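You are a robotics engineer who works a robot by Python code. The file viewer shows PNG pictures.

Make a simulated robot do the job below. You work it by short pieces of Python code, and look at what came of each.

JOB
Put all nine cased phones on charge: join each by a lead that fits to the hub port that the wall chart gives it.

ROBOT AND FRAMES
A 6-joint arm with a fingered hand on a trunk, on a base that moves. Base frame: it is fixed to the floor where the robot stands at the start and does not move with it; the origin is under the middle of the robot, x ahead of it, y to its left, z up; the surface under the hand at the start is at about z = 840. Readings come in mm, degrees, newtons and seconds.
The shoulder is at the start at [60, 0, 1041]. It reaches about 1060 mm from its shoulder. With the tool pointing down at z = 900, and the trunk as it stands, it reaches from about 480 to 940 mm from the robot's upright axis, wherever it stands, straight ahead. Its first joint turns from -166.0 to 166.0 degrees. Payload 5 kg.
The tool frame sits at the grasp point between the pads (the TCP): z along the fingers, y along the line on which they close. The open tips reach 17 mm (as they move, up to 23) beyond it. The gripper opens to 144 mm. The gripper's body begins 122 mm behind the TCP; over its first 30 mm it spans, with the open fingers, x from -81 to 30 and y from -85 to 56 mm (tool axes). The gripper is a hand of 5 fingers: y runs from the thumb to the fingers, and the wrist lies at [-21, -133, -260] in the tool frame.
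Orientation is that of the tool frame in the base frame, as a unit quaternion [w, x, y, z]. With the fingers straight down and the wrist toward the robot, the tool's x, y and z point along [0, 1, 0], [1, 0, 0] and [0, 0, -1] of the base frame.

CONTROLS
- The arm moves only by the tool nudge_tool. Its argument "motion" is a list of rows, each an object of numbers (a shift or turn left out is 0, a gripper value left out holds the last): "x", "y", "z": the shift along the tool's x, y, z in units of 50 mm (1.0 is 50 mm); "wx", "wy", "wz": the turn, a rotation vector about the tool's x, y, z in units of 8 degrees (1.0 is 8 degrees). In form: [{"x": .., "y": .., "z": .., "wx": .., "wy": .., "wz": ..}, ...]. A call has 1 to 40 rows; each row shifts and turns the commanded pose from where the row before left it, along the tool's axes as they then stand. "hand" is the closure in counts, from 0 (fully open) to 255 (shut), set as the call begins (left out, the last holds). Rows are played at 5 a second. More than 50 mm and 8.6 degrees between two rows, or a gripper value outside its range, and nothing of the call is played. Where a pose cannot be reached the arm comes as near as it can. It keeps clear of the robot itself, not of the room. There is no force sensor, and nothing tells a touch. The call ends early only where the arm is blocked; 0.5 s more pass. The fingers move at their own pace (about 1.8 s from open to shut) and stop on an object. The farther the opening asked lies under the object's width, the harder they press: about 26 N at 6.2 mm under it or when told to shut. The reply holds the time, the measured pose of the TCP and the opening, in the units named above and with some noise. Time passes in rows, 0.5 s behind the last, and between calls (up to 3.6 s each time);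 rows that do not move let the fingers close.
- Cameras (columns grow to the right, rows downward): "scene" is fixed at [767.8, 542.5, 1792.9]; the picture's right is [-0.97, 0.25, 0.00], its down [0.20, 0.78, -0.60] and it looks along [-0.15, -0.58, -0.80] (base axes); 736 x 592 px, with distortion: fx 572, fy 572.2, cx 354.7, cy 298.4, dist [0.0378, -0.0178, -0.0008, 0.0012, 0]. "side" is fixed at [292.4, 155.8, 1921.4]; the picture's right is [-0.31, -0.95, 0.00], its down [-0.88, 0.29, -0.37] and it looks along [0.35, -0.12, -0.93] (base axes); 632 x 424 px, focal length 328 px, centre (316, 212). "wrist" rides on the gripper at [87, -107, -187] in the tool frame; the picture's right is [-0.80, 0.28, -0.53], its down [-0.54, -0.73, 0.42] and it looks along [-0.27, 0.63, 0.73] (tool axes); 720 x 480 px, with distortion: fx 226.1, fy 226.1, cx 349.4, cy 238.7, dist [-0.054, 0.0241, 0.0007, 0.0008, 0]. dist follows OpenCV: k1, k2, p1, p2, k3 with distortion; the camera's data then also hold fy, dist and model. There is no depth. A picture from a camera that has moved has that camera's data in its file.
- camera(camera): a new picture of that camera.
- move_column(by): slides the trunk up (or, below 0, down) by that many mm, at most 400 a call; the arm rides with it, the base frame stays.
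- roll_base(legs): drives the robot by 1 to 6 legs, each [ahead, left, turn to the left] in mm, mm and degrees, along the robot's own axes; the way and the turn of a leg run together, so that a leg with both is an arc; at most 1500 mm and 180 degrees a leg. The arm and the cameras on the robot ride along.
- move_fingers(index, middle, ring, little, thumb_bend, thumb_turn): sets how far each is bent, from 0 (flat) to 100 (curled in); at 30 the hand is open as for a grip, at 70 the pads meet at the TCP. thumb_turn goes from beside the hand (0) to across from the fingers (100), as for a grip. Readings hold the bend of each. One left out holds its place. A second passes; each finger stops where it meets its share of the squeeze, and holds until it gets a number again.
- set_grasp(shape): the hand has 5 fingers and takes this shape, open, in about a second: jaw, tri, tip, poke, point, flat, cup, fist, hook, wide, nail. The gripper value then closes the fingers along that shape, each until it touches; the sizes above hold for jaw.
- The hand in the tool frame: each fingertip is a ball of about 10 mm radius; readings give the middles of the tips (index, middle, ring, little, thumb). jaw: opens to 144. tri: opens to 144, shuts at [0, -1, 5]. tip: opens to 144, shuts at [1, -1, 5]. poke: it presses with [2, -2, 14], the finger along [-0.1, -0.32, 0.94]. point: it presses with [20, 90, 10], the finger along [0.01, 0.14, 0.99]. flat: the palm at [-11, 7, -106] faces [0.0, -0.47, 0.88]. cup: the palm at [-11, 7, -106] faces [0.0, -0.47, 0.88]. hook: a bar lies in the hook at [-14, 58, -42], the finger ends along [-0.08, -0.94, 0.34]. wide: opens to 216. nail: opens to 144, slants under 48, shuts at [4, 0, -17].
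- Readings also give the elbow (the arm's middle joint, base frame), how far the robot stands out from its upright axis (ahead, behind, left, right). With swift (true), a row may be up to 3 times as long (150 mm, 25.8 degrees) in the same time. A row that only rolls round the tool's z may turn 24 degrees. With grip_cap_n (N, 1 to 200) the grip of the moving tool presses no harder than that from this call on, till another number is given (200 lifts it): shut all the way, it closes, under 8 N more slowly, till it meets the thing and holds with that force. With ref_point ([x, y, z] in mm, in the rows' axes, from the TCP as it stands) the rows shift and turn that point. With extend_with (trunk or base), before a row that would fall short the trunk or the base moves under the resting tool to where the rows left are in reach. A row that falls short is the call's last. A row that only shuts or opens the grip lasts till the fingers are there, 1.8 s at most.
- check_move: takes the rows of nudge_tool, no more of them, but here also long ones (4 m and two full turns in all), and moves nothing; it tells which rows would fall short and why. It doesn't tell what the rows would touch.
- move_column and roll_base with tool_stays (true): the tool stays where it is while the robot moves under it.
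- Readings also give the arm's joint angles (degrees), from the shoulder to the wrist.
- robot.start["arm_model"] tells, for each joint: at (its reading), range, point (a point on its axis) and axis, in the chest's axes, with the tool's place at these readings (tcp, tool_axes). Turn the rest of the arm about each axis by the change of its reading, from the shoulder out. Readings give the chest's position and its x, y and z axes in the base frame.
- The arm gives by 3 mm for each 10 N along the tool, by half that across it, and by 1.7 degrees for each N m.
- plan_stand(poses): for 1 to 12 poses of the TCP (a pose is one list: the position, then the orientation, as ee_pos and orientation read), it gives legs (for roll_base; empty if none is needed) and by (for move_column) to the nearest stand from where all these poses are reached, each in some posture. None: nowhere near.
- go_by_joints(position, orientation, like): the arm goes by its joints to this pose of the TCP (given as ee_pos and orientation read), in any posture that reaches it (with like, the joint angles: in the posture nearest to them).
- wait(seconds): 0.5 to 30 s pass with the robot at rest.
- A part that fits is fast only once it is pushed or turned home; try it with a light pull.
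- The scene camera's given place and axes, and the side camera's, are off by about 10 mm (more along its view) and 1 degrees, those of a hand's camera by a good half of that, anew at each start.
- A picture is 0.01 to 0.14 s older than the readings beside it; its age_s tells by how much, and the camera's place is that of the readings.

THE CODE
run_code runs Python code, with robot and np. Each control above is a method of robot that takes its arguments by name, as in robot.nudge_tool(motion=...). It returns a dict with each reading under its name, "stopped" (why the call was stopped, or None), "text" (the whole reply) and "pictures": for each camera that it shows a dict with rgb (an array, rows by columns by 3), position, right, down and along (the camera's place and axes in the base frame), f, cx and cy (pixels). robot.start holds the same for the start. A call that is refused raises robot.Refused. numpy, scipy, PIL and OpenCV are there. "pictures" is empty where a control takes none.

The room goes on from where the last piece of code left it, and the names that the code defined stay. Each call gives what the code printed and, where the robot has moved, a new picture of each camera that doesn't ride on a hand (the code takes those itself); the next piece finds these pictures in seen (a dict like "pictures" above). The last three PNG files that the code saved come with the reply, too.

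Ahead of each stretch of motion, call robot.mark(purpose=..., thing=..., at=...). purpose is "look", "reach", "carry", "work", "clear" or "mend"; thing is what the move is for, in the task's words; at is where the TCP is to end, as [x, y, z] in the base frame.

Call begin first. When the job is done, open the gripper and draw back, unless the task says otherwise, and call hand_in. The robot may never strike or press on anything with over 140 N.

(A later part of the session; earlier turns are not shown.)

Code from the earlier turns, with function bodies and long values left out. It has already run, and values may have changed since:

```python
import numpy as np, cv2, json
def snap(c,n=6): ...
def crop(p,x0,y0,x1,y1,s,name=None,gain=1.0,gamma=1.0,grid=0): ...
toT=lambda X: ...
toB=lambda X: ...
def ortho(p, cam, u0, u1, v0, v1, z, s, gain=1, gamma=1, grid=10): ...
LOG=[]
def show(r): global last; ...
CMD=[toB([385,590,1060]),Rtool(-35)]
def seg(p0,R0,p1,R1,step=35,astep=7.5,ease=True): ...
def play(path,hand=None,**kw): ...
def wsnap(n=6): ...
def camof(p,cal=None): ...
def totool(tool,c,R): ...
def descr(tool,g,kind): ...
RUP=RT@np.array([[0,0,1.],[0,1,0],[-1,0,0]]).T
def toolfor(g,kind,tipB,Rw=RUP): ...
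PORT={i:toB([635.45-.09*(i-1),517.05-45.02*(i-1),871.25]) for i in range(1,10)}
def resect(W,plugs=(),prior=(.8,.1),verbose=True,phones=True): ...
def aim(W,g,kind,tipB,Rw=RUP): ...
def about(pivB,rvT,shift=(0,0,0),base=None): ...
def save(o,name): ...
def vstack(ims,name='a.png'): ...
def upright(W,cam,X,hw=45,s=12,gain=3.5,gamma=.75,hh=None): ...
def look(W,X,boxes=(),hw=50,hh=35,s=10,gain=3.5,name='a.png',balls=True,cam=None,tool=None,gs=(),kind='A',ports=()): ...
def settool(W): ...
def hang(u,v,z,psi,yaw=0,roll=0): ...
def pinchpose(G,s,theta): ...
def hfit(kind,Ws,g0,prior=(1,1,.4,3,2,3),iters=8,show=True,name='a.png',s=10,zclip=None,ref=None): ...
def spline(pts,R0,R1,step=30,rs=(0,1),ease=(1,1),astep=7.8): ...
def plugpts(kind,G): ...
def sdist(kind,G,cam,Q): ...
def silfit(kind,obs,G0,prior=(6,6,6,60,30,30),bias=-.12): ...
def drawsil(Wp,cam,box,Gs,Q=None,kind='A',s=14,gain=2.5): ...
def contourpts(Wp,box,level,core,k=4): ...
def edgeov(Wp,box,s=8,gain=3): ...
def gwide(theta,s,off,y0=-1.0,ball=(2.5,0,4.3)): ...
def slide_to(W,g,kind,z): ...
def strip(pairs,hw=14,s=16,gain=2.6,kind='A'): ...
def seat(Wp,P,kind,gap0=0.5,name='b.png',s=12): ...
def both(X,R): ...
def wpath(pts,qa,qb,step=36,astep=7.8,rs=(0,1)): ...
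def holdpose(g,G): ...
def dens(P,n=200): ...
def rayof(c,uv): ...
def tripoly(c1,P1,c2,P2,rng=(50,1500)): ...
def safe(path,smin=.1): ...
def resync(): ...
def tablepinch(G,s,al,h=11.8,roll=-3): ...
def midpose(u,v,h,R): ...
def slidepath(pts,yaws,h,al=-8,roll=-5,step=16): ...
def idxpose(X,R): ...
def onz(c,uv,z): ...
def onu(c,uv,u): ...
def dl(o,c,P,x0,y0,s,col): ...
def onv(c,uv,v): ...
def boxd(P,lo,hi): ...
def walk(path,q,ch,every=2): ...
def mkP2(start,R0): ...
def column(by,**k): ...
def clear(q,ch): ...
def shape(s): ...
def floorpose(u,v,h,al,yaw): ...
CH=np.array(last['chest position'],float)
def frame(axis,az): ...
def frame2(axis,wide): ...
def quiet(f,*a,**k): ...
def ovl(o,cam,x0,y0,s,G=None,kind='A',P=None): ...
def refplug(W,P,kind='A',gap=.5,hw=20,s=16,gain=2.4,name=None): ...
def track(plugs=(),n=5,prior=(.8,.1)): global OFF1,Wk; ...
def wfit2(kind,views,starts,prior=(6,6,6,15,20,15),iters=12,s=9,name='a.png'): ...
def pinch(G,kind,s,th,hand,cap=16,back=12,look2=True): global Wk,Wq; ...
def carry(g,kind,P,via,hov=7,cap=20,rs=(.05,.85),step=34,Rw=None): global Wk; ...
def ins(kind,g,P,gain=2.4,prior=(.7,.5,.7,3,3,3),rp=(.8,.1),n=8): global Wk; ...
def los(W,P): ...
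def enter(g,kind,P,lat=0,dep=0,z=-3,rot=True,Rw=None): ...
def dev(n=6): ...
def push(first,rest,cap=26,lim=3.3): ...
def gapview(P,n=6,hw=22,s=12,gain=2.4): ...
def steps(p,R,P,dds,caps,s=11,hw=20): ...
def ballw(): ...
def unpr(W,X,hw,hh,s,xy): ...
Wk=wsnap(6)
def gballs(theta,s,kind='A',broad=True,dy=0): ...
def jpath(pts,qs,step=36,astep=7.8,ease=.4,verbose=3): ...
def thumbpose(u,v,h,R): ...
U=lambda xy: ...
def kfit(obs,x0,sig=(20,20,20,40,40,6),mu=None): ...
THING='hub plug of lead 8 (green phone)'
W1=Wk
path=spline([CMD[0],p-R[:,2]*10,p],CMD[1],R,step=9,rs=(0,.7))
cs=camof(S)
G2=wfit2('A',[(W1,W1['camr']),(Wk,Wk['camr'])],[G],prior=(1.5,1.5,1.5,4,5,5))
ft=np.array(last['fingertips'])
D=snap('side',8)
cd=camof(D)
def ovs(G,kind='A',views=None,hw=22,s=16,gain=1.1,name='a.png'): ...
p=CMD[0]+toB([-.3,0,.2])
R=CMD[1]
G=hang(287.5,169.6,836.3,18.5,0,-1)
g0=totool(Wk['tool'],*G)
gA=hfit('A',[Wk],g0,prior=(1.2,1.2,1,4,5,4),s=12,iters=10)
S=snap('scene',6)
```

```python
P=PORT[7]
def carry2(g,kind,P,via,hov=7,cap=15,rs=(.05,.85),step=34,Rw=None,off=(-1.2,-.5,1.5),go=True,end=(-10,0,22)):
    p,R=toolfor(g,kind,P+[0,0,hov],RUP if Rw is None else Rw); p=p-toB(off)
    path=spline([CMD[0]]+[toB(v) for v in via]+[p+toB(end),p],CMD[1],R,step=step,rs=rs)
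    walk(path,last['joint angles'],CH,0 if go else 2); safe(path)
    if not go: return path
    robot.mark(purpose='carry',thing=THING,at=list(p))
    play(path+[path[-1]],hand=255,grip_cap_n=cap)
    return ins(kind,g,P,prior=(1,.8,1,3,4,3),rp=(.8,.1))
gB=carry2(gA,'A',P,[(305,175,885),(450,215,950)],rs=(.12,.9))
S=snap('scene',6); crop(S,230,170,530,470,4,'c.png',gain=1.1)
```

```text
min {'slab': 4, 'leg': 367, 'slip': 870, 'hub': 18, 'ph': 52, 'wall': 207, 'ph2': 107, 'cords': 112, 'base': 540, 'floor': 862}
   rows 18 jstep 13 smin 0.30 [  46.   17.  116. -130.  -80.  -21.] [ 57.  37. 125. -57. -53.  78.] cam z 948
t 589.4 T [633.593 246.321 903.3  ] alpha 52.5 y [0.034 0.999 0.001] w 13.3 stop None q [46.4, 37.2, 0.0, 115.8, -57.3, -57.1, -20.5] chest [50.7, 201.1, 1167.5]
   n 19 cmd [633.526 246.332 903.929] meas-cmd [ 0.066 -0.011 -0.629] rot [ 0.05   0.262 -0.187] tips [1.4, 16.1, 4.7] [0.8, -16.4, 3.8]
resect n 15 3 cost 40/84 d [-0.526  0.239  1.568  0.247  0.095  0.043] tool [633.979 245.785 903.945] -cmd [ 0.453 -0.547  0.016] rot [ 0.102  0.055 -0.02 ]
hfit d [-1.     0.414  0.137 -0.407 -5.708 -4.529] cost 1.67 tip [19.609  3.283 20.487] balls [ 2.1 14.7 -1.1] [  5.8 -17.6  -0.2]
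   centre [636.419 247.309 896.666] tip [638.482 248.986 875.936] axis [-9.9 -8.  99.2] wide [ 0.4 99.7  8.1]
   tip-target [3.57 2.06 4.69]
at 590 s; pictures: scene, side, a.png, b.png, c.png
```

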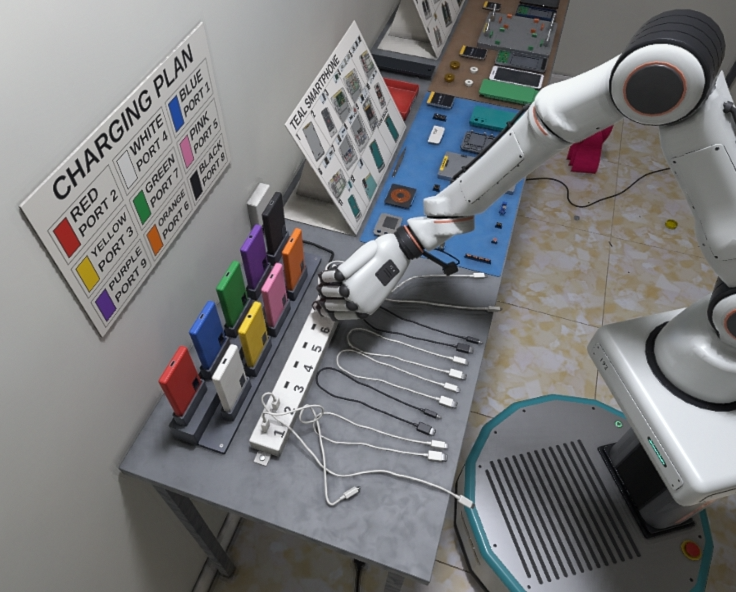

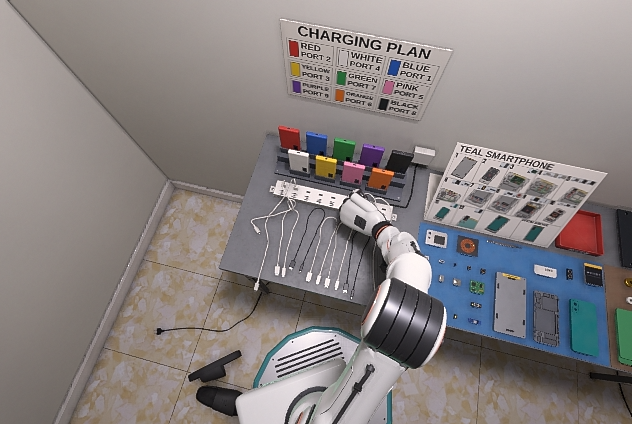

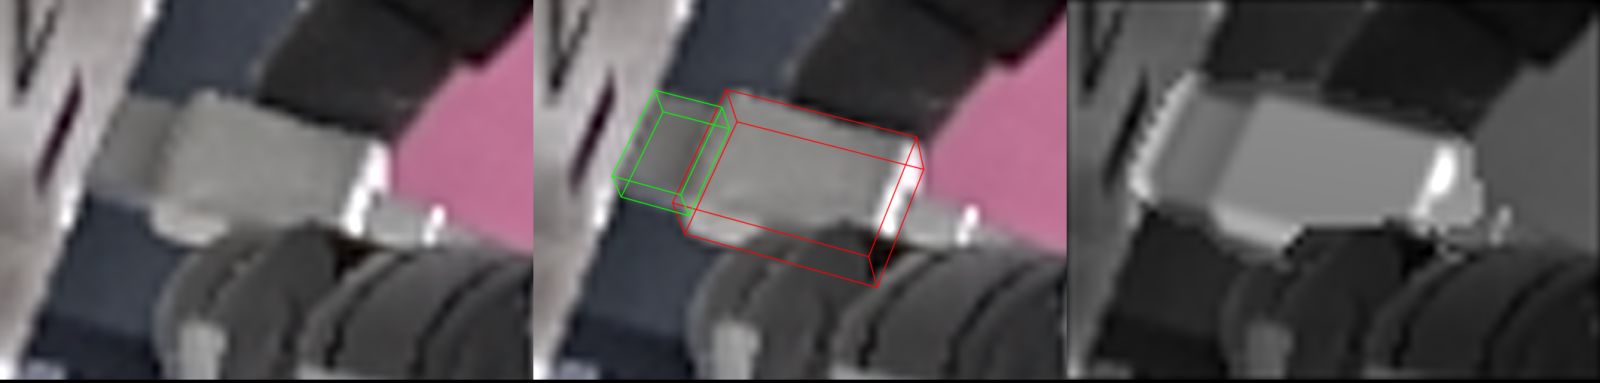

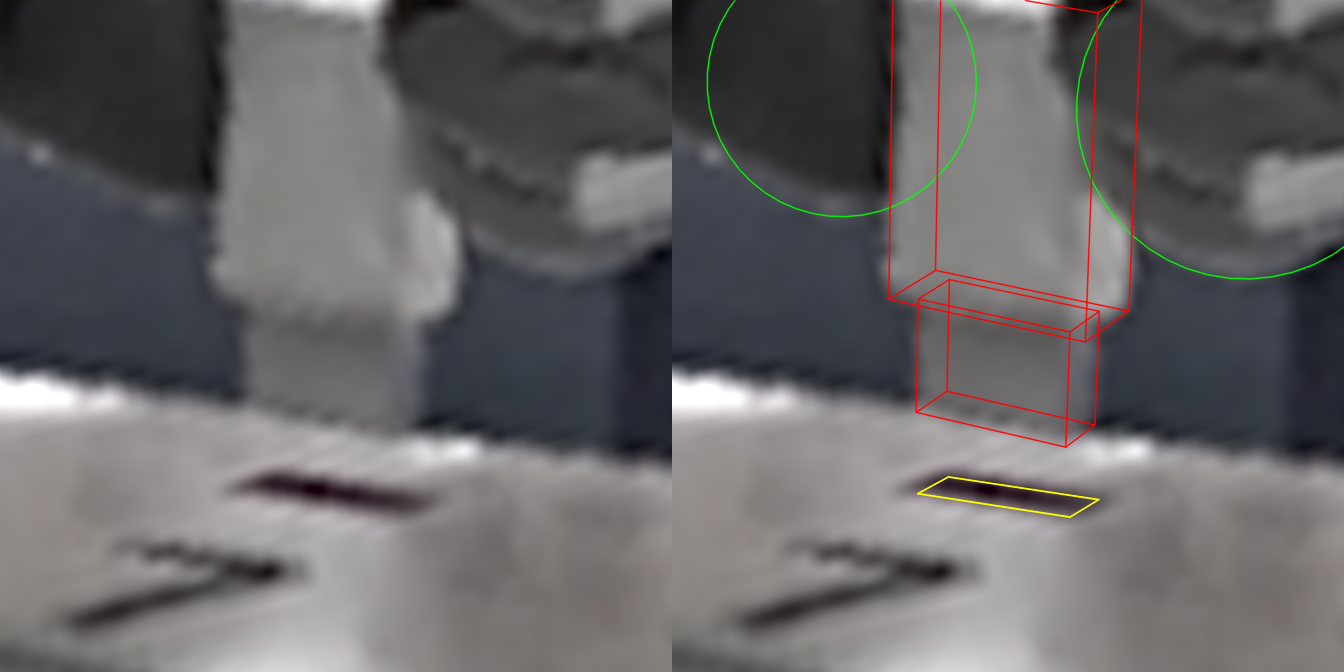

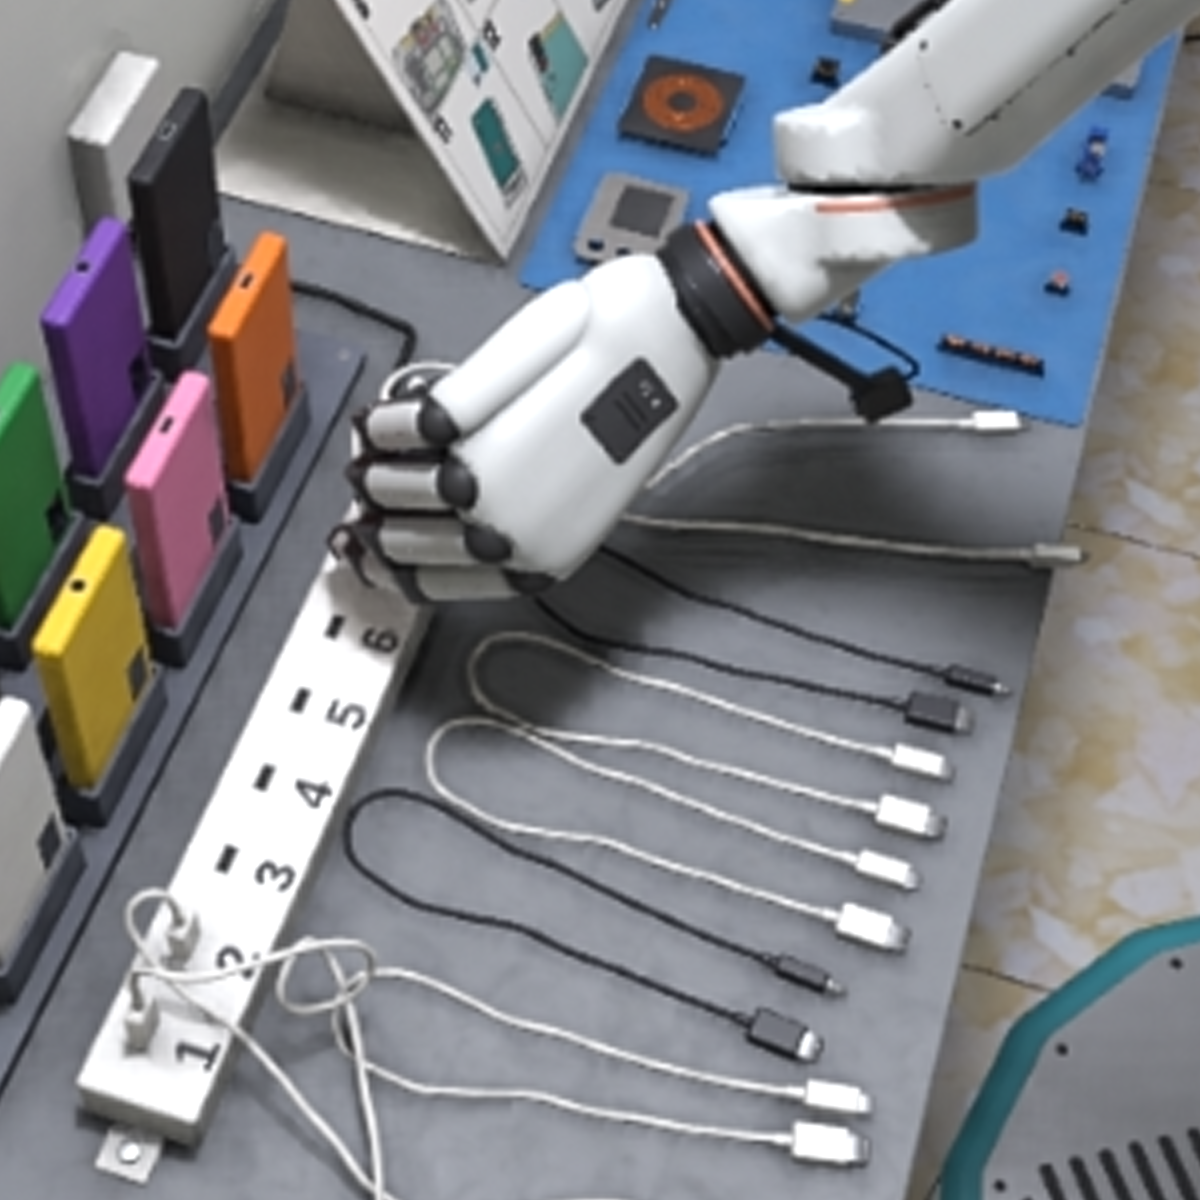

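```python
S=snap('scene',16); cs=camof(S)
gB=hfit('A',[Wk],gA,prior=(.7,.5,.4,2,2,1.2),s=12,iters=8,zclip=P[2],show=False); descr(Wk['tool'],gB,'A')
wp=lambda t,g:(t[0]+t[1]@g[0],t[1]@g[1])
GB=wp(Wk['tool'],gB)
uv=np.ravel(cs.proj(P+[0,0,8])); h=20; k=18; x0,y0=int(uv[0])-h,int(uv[1])-h
o=crop(S,x0,y0,x0+2*h,y0+2*h,k,gain=1.6,grid=5); o2=ovl(o.copy(),cs,x0,y0,k,GB,'A',P); o2=ovl(o2,cs,x0,y0,k,None,'A',PORT[6])
save(np.hstack([o,o2]),'a.png')
look(Wk,P+[0,0,18],hw=24,hh=28,s=13,gain=2.4,gs=[gB],tool=Wk['tool'],cam=Wk['camr'],ports=[P],name='b.png')
```

```text
hfit d [-0.643  0.345  0.11  -0.255  0.054 -1.09 ] cost 1.72 tip [20.687  1.908 18.753] balls [ 2.7 14.6 -0.9] [  4.3 -17.8   0.4]
   centre [636.446 247.24  897.023] tip [636.407 247.675 876.128] axis [  0.2  -2.1 100. ] wide [  0.5 100.    2.1]
at 590 s; pictures: a.png, b.png
```

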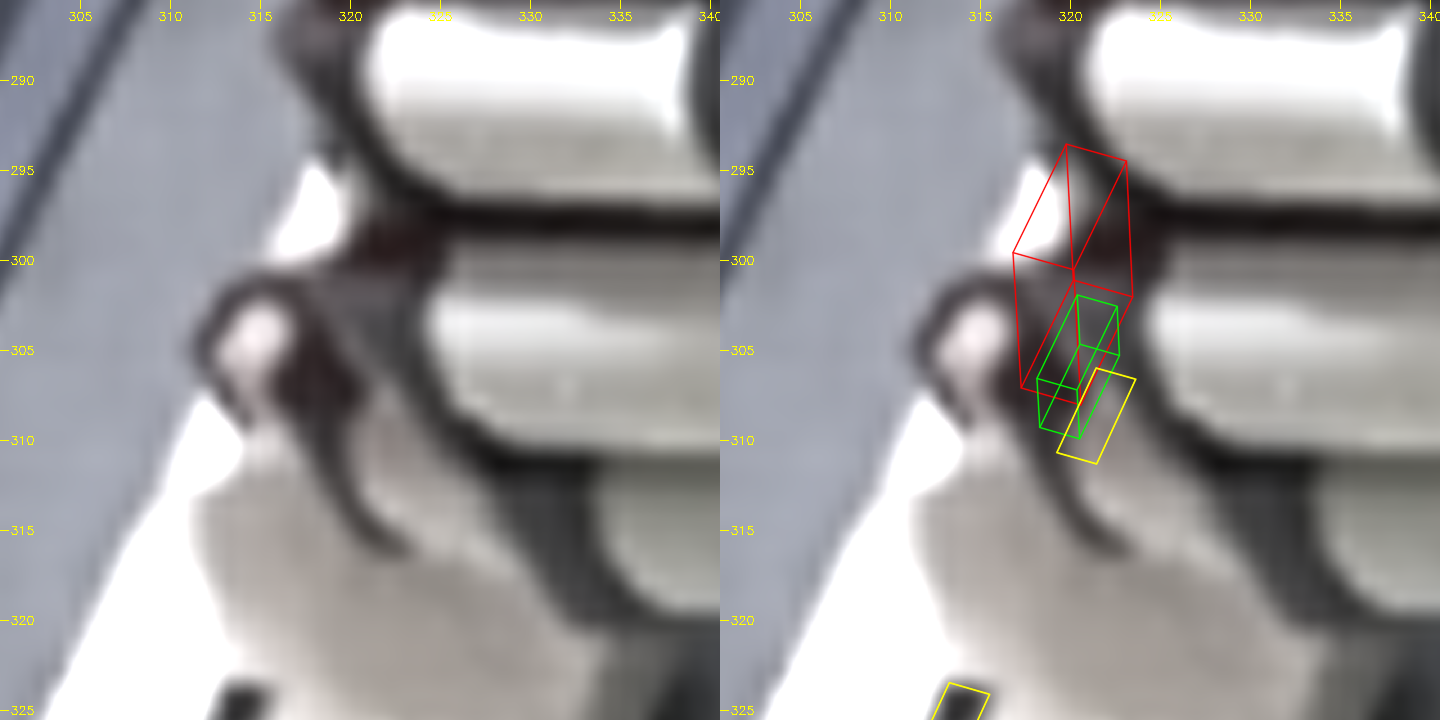

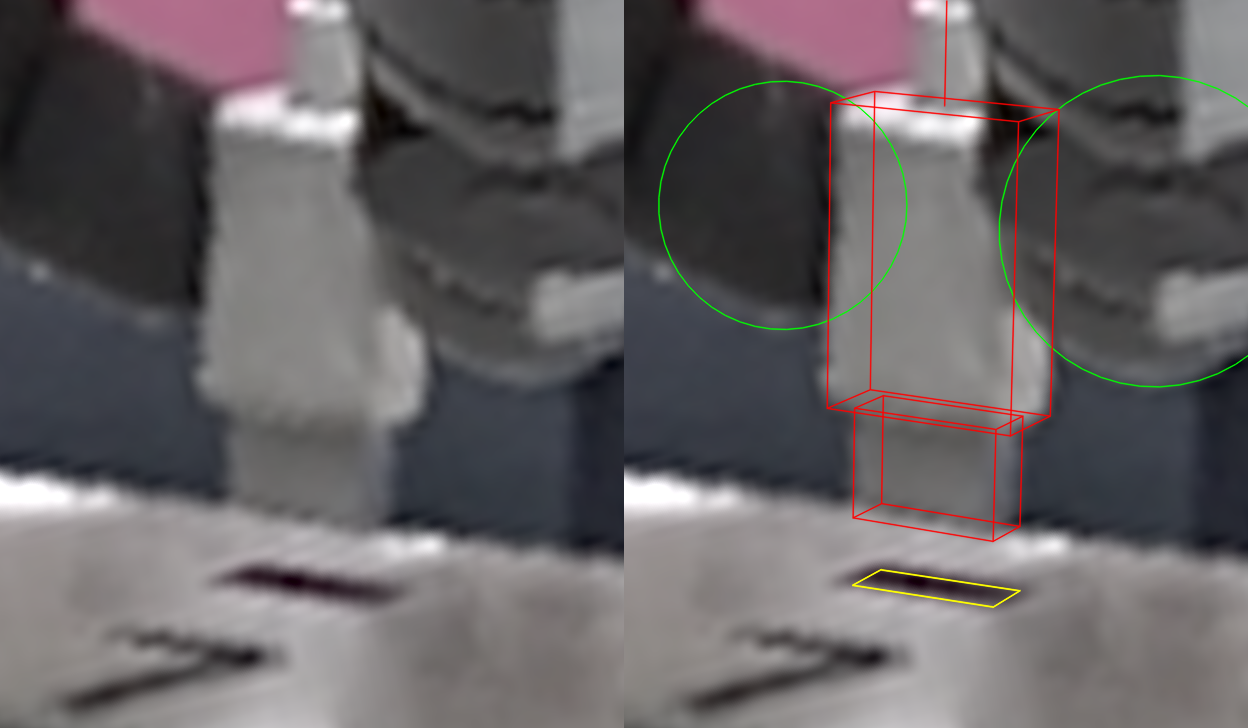

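```python
def enter2(g,kind,P,lat=0,dep=0,z=-2,rot=True,Rw=None,s=14,gain=2.4):
    d,rt=los(Wk,P); Rw=RUP if Rw is None else Rw
    p,R=aim(Wk,g,kind,P+toB(rt*lat+d*dep)+[0,0,2],Rw if rot else Wk['tool'][1]@g[1])
    robot.mark(purpose='work',thing=THING,at=list(p+[0,0,-11]))
    d0=toT(np.array(last['ee_pos'])-CMD[0]); c0=dev()[0]
    zs=np.linspace(0,z-2,4)[1:]
    play(safe(seg(CMD[0],CMD[1],p,R,4,ease=False)+[(p,R)]+[(p+[0,0,k],R) for k in zs]+[(p+[0,0,zs[-1]],R)]),hand=255)
    im,dd=gapview(P,n=10,hw=22,s=s,gain=gain); print('lag',(toT(np.array(last['ee_pos'])-CMD[0])-d0).round(1),(dd-c0).round(1)); save(im,'a.png'); return c0
c0=enter2(gB,'A',P,dep=-1.2,z=-2,s=18)
```

```text
rows 6 jstep 2 smin 0.30 [ 46.  37. 116. -57. -56. -23.] [ 46.  37. 117. -57. -56. -22.] cam z 943
t 591.1 T [631.005 245.719 896.1  ] alpha 52.8 y [ 0.026  1.    -0.017] w 10.8 stop None q [46.3, 37.7, 0.0, 116.2, -56.8, -56.9, -22.5] chest [50.7, 201.1, 1167.5]
   n 6 cmd [630.916 245.606 897.08 ] meas-cmd [ 0.088  0.113 -0.98 ] rot [0.172 0.019 0.027] tips [0.7, 13.8, 4.9] [0.3, -13.7, 4.0]
lag [ 0.   0.1 -0.4] [ 1.1  4.  -1. ]
at 593 s; pictures: scene, side, a.png
```

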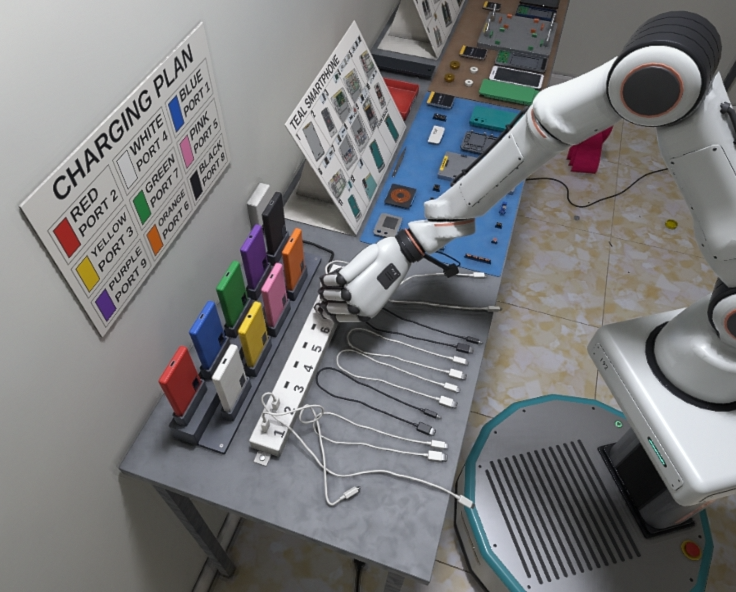

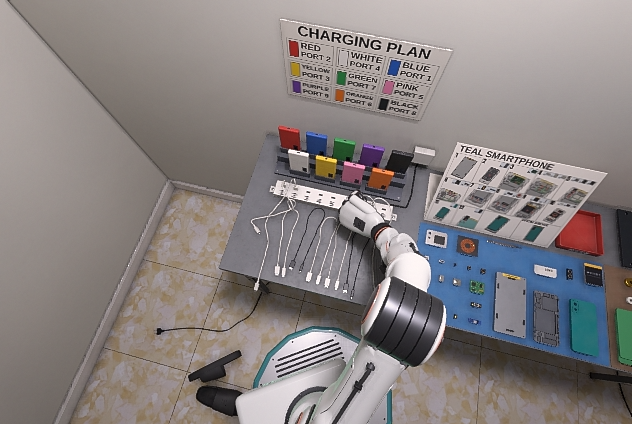

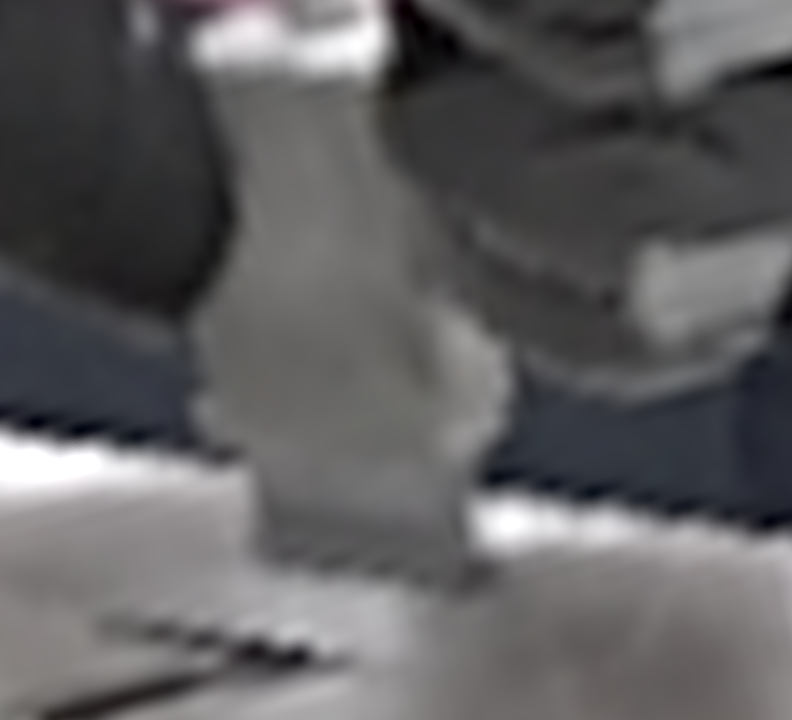

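```python
r=robot.wait(seconds=.5); show(r); LOG[-1]['cmd']=(CMD[0].copy(),CMD[1].copy()); print(r['fingertips'][0],r['fingertips'][4],r['bend'])
Wh=Wk
Wk=wsnap(12); resect(Wk)
gC=hfit('A',[Wk],gB,prior=(1,1,1.5,8,6,4),s=12,iters=10,zclip=P[2]); descr(Wk['tool'],gC,'A')
look(Wk,P+[0,0,18],hw=26,hh=28,s=13,gain=2.8,gs=[gC],tool=Wk['tool'],cam=Wk['camr'],ports=[P],name='b.png')
S=snap('scene',12)
o=crop(S,x0,y0,x0+2*h,y0+2*h,k,gain=1.6,grid=5); o2=ovl(o.copy(),cs,x0,y0,k,wp(Wk['tool'],gC),'A',P); save(np.hstack([o,o2]),'c.png')
```

```text
t 597.5 T [630.95  245.803 896.   ] alpha 52.8 y [ 0.023  1.    -0.017] w 10.7 stop None q [46.3, 37.7, 0.0, 116.2, -56.8, -56.9, -22.5] chest [50.7, 201.1, 1167.5]
[0.7, 13.8, 4.9] [1.4, -13.7, 3.6] [68.0, 100.0, 100.0, 100.0, 68.0, 100.0]
resect n 13 3 cost 60/87 d [ 0.109  0.663 -1.145 -0.026 -0.013  0.014] tool [631.275 246.227 897.198] -cmd [0.359 0.622 0.119] rot [ 0.28  -0.097  0.041]
hfit d [ 0.106  0.661  0.86  -1.205 -6.233  0.385] cost 1.59 tip [19.653  2.438 19.718] balls [ 2.9 11.7 -2.3] [  3.7 -15.8  -0.8]
   centre [632.905 248.234 890.37 ] tip [635.228 248.137 869.6  ] axis [-11.1   0.5  99.4] wide [  2.  100.   -0.2]
at 606 s; pictures: scene, side, a.png, b.png, c.png
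```

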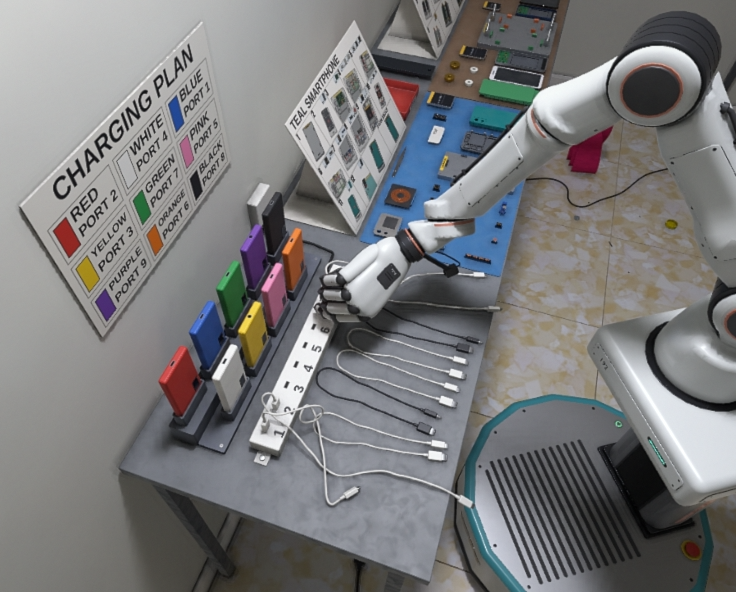

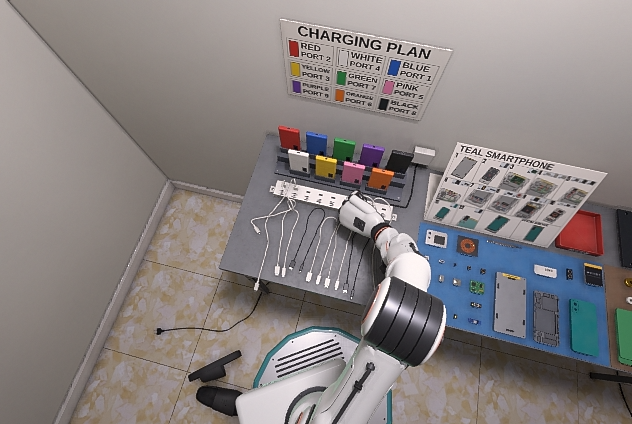

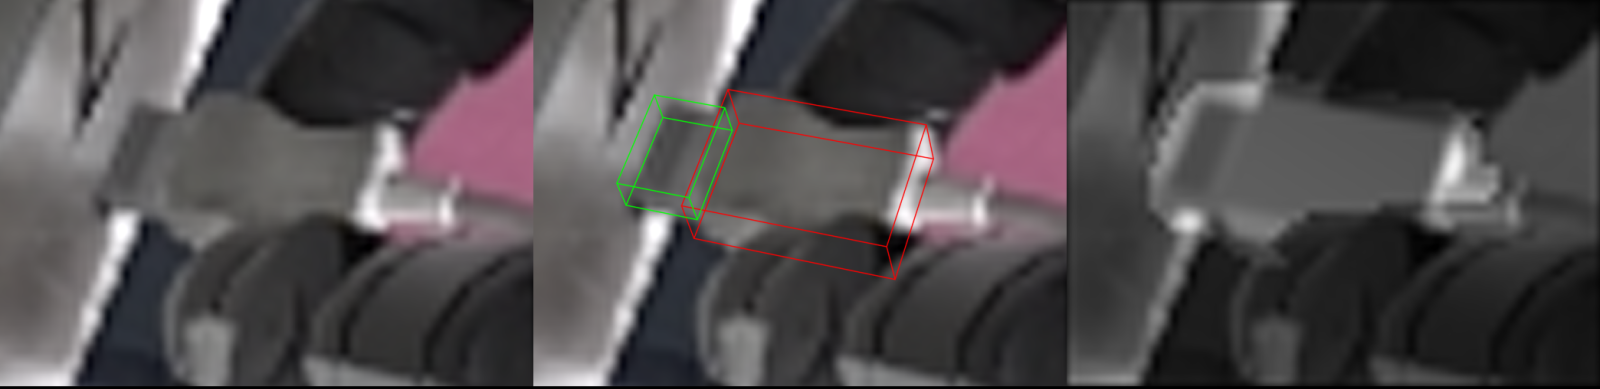

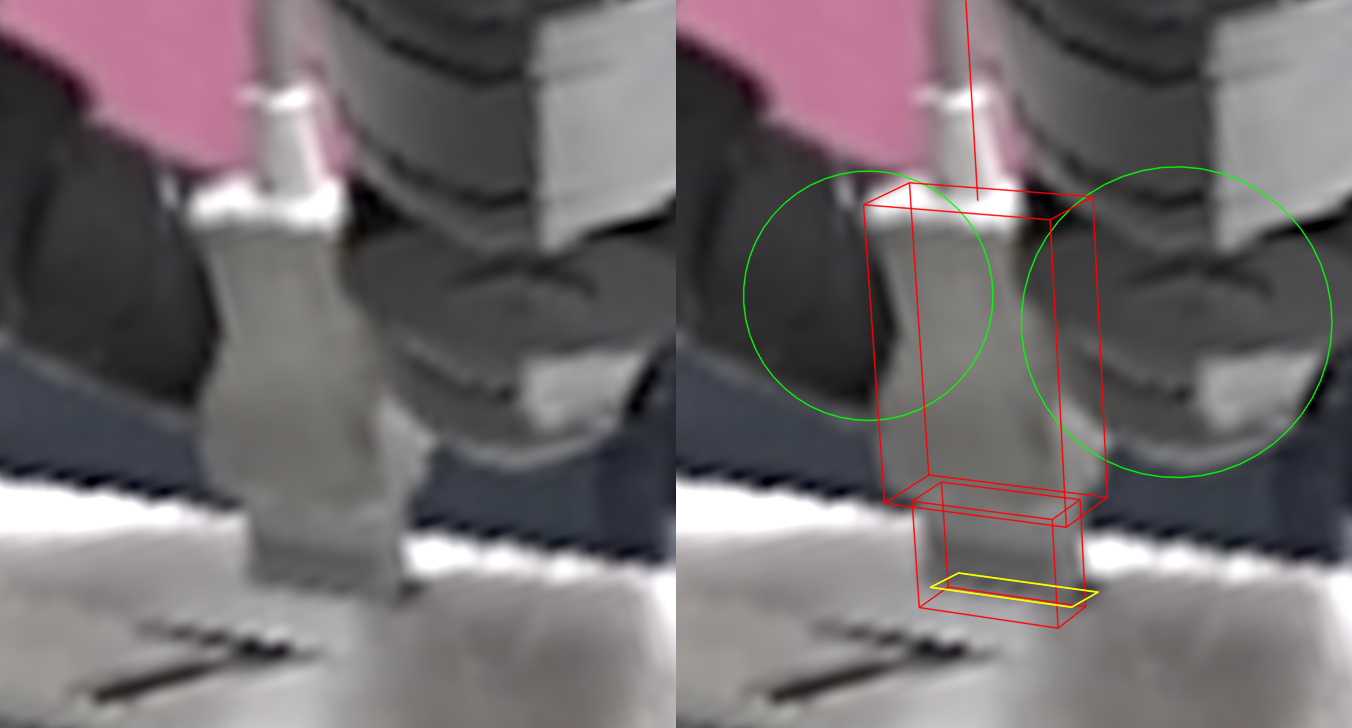

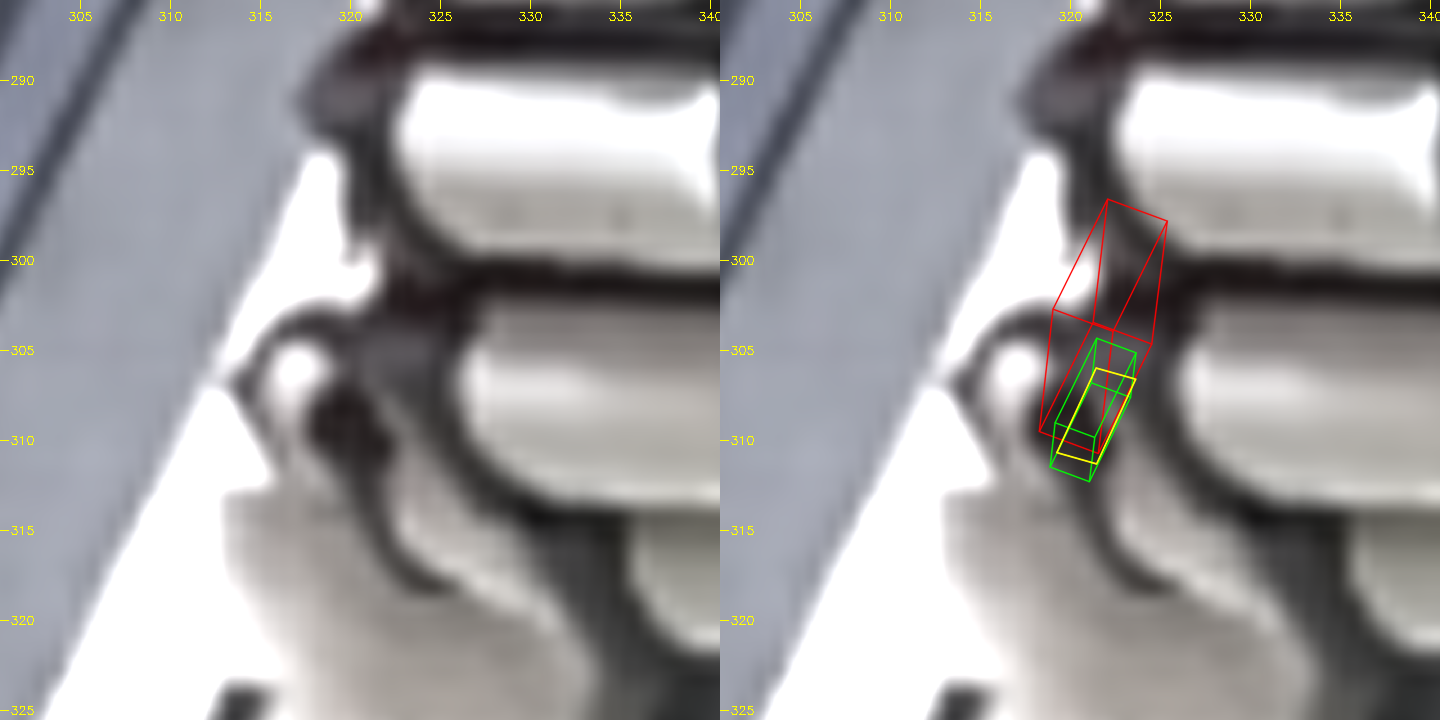

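```python
p0,R0=CMD[0].copy(),CMD[1].copy(); piv=ballw()
def steps2(items,cap,s=10,hw=22,base=None):
    ims=[]
    for sh,rv in items:
        pp=about(piv,rv,sh,base or (p0,R0)); quiet(play,[pp],hand=255,grip_cap_n=cap)
        w=wsnap(6); settool(w); im=upright(w,w['camr'],P+[0,0,16],hw=hw,hh=24,s=s,gain=2.8)[0]; cv2.putText(im,str(sh),(5,15),0,.5,(255,255,0),1); ims.append(im)
        print(sh,rv,'t',last['t'],'z',last['ee_pos'][2],'lag',toT(np.array(last['ee_pos'])-CMD[0]).round(1),'w',last['gripper_width'],last['fingertips'][0],last['fingertips'][4])
    while len(ims)%3: ims.append(ims[0]*0)
    save(np.vstack([np.hstack(ims[i:i+3]) for i in range(0,len(ims),3)]),'a.png')
steps2([((1,-1,0),(0,0,0)),((1.4,-1,-3),(1.5,0,0)),((1.8,-1,-5.5),(3,0,0))],16)
```

```text
(1, -1, 0) (0, 0, 0) t 610.5 z 897.2 lag [-0.2 -0.2  0.1] w 13.1 [1.9, 13.0, 3.7] [-0.6, -15.3, 3.1]
(1.4, -1, -3) (1.5, 0, 0) t 612.6 z 894.8 lag [-0.2  2.2  0.7] w 13.4 [1.9, 13.0, 3.7] [-0.6, -15.3, 3.1]
(1.8, -1, -5.5) (3, 0, 0) t 614.5 z 892.2 lag [-0.2  0.1  0.6] w 10.3 [1.0, 14.2, 4.6] [0.2, -14.5, 2.7]
at 615 s; pictures: scene, side, a.png
```

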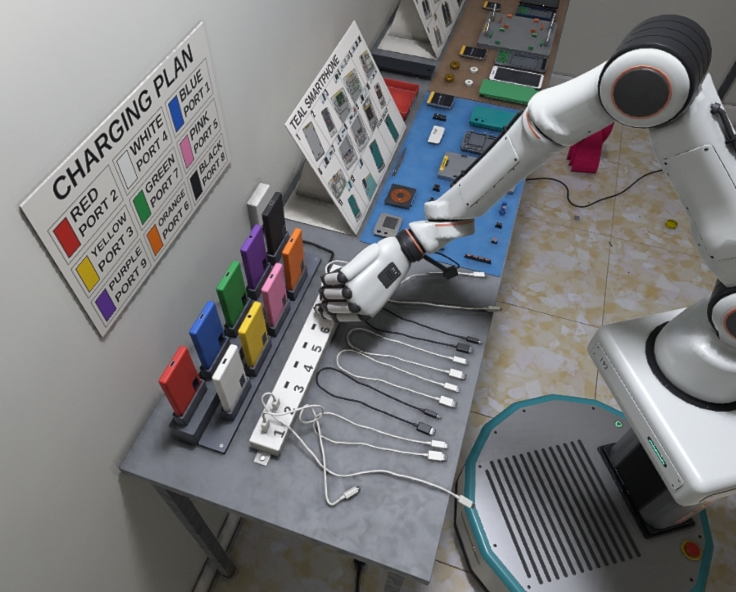

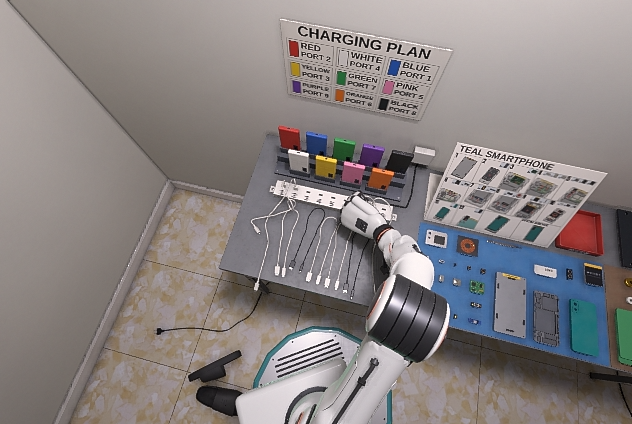

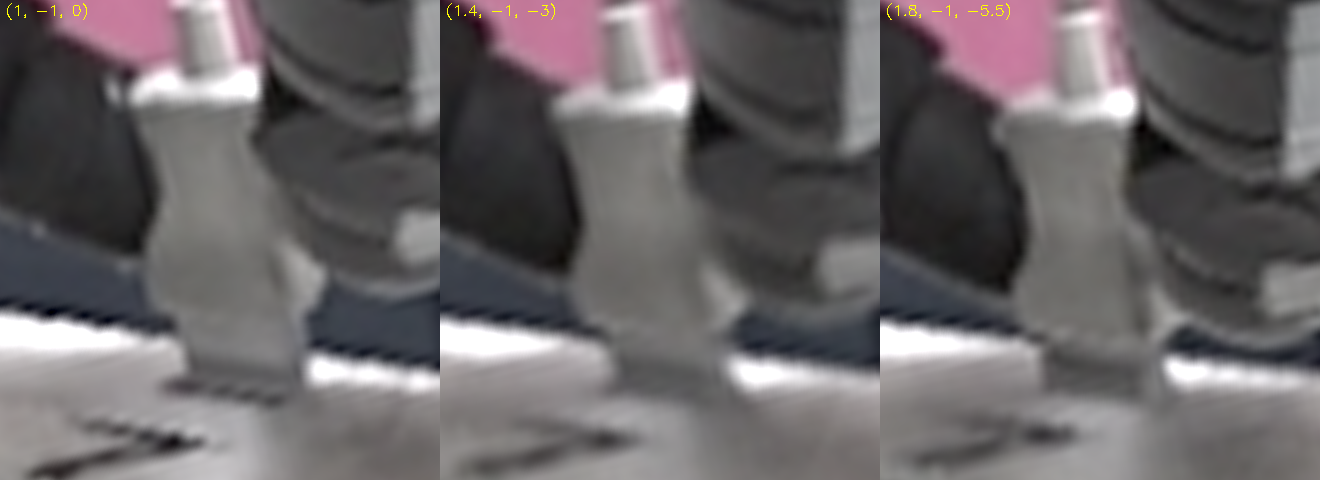

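```python
ims=[]
for i in range(6):
    w=wsnap(1); settool(w); ims.append(upright(w,w['camr'],P+[0,0,16],hw=22,hh=24,s=10,gain=2.8)[0])
save(np.vstack([np.hstack(ims[:3]),np.hstack(ims[3:])]),'a.png')
```

```text
at 615 s; pictures: a.png
```

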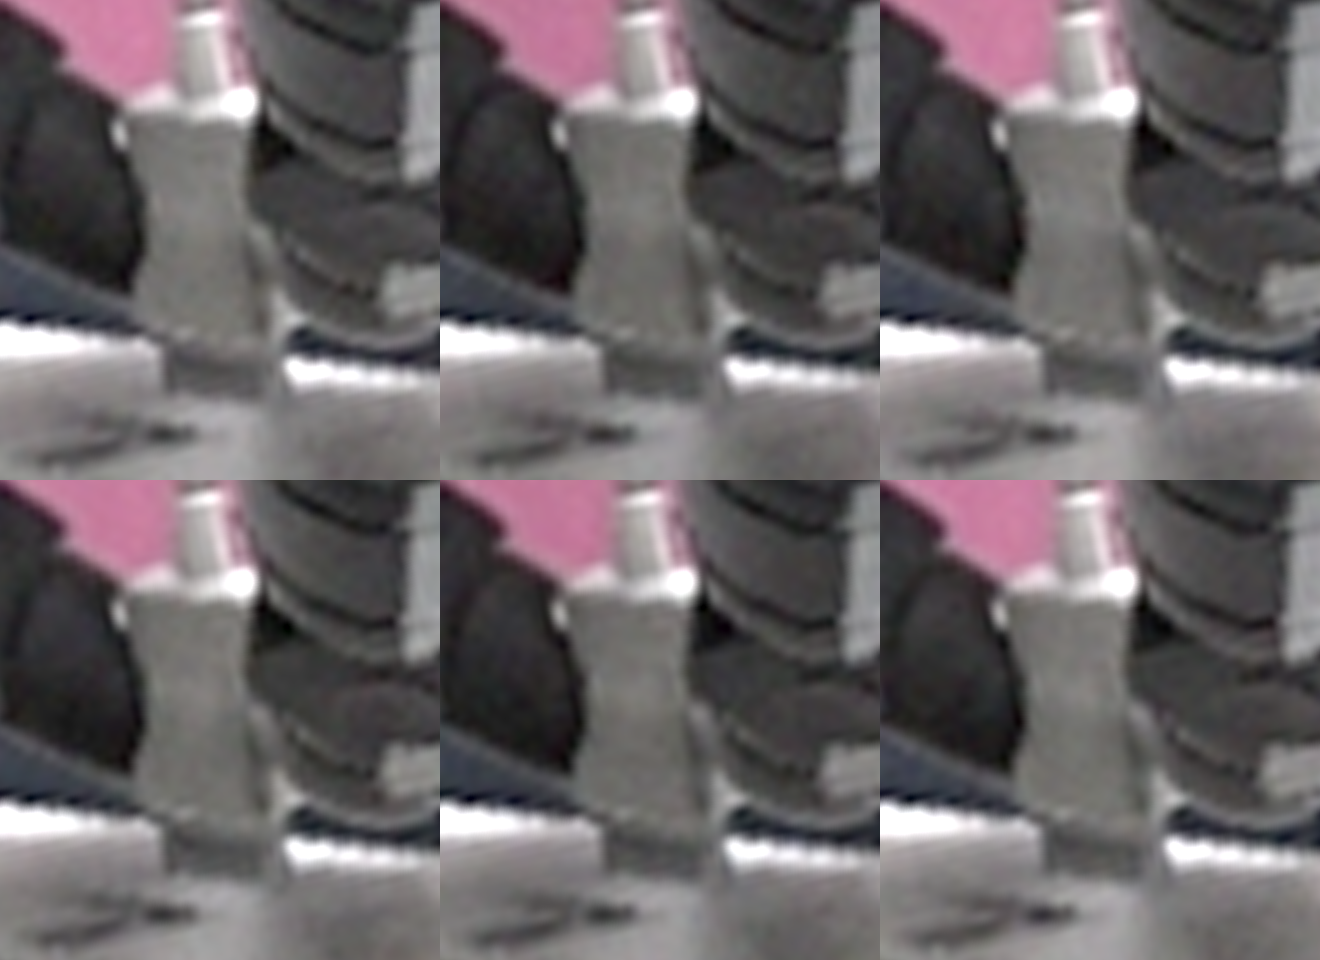

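```python
steps2([((2,-1,-9),(3,0,0)),((2.3,-1,-12),(3,0,0)),((2.3,-1,-14.5),(3,0,0))],22)
```

```text
(2, -1, -9) (3, 0, 0) t 615.9 z 891.2 lag [-0.   0.7  3.1] w 11.1 [4.1, 13.8, 5.9] [0.0, -13.2, 2.9]
(2.3, -1, -12) (3, 0, 0) t 616.4 z 890.0 lag [-0.1  1.   4.9] w 11.1 [2.7, 13.9, 4.5] [0.0, -13.2, 2.9]
(2.3, -1, -14.5) (3, 0, 0) t 617.0 z 887.9 lag [0.1 1.6 5.3] w 11.0 [2.7, 13.9, 4.5] [-0.5, -13.1, 1.9]
at 617 s; pictures: scene, side, a.png
```

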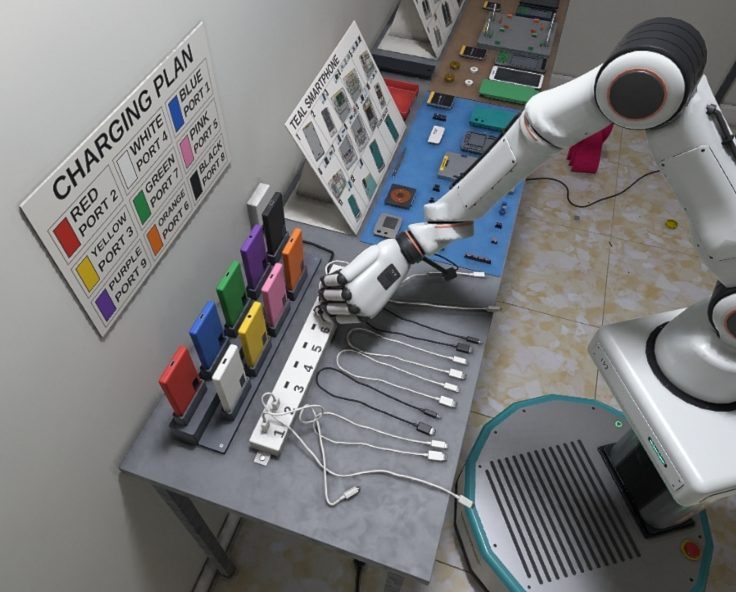

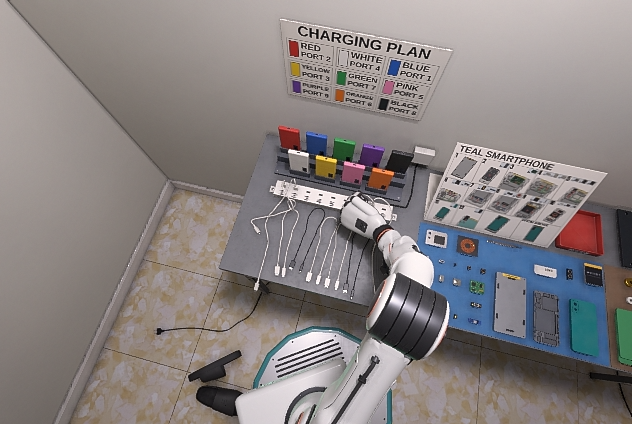

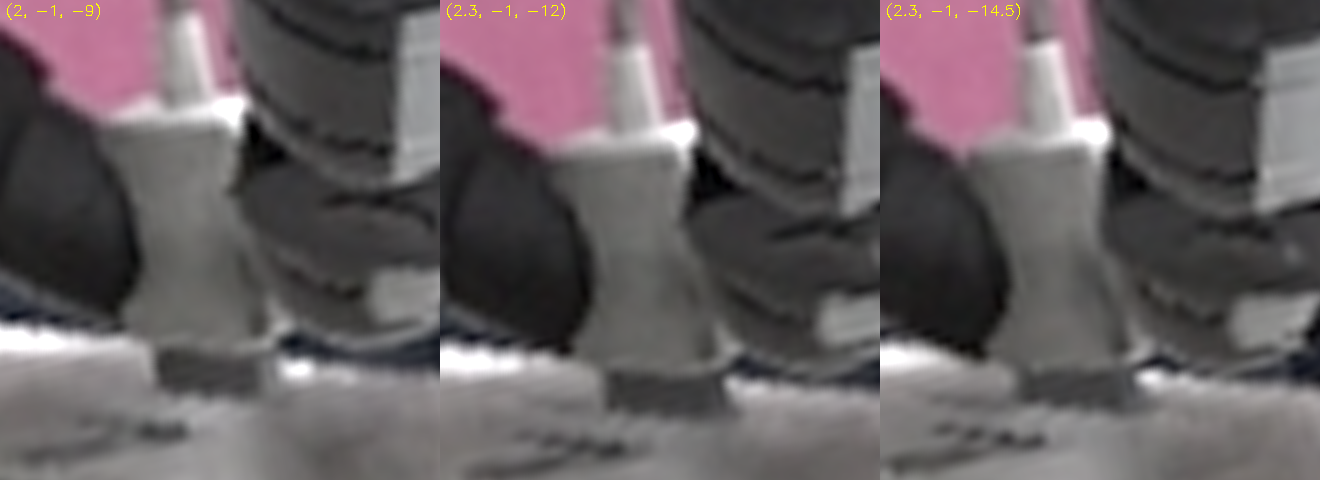

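```python
steps2([((2.3,-2.7,-14),(3.5,0,0)),((2.3,-4.2,-14),(4,0,0))],22,s=12)
```

```text
(2.3, -2.7, -14) (3.5, 0, 0) t 617.5 z 888.6 lag [-0.2  1.   5.5] w 10.2 [2.7, 13.9, 4.5] [0.2, -12.0, 3.3]
(2.3, -4.2, -14) (4, 0, 0) t 618.3 z 888.2 lag [0.4 2.5 5.1] w 9.9 [2.7, 15.3, 6.2] [-0.2, -11.7, 3.0]
at 618 s; pictures: scene, side, a.png
```

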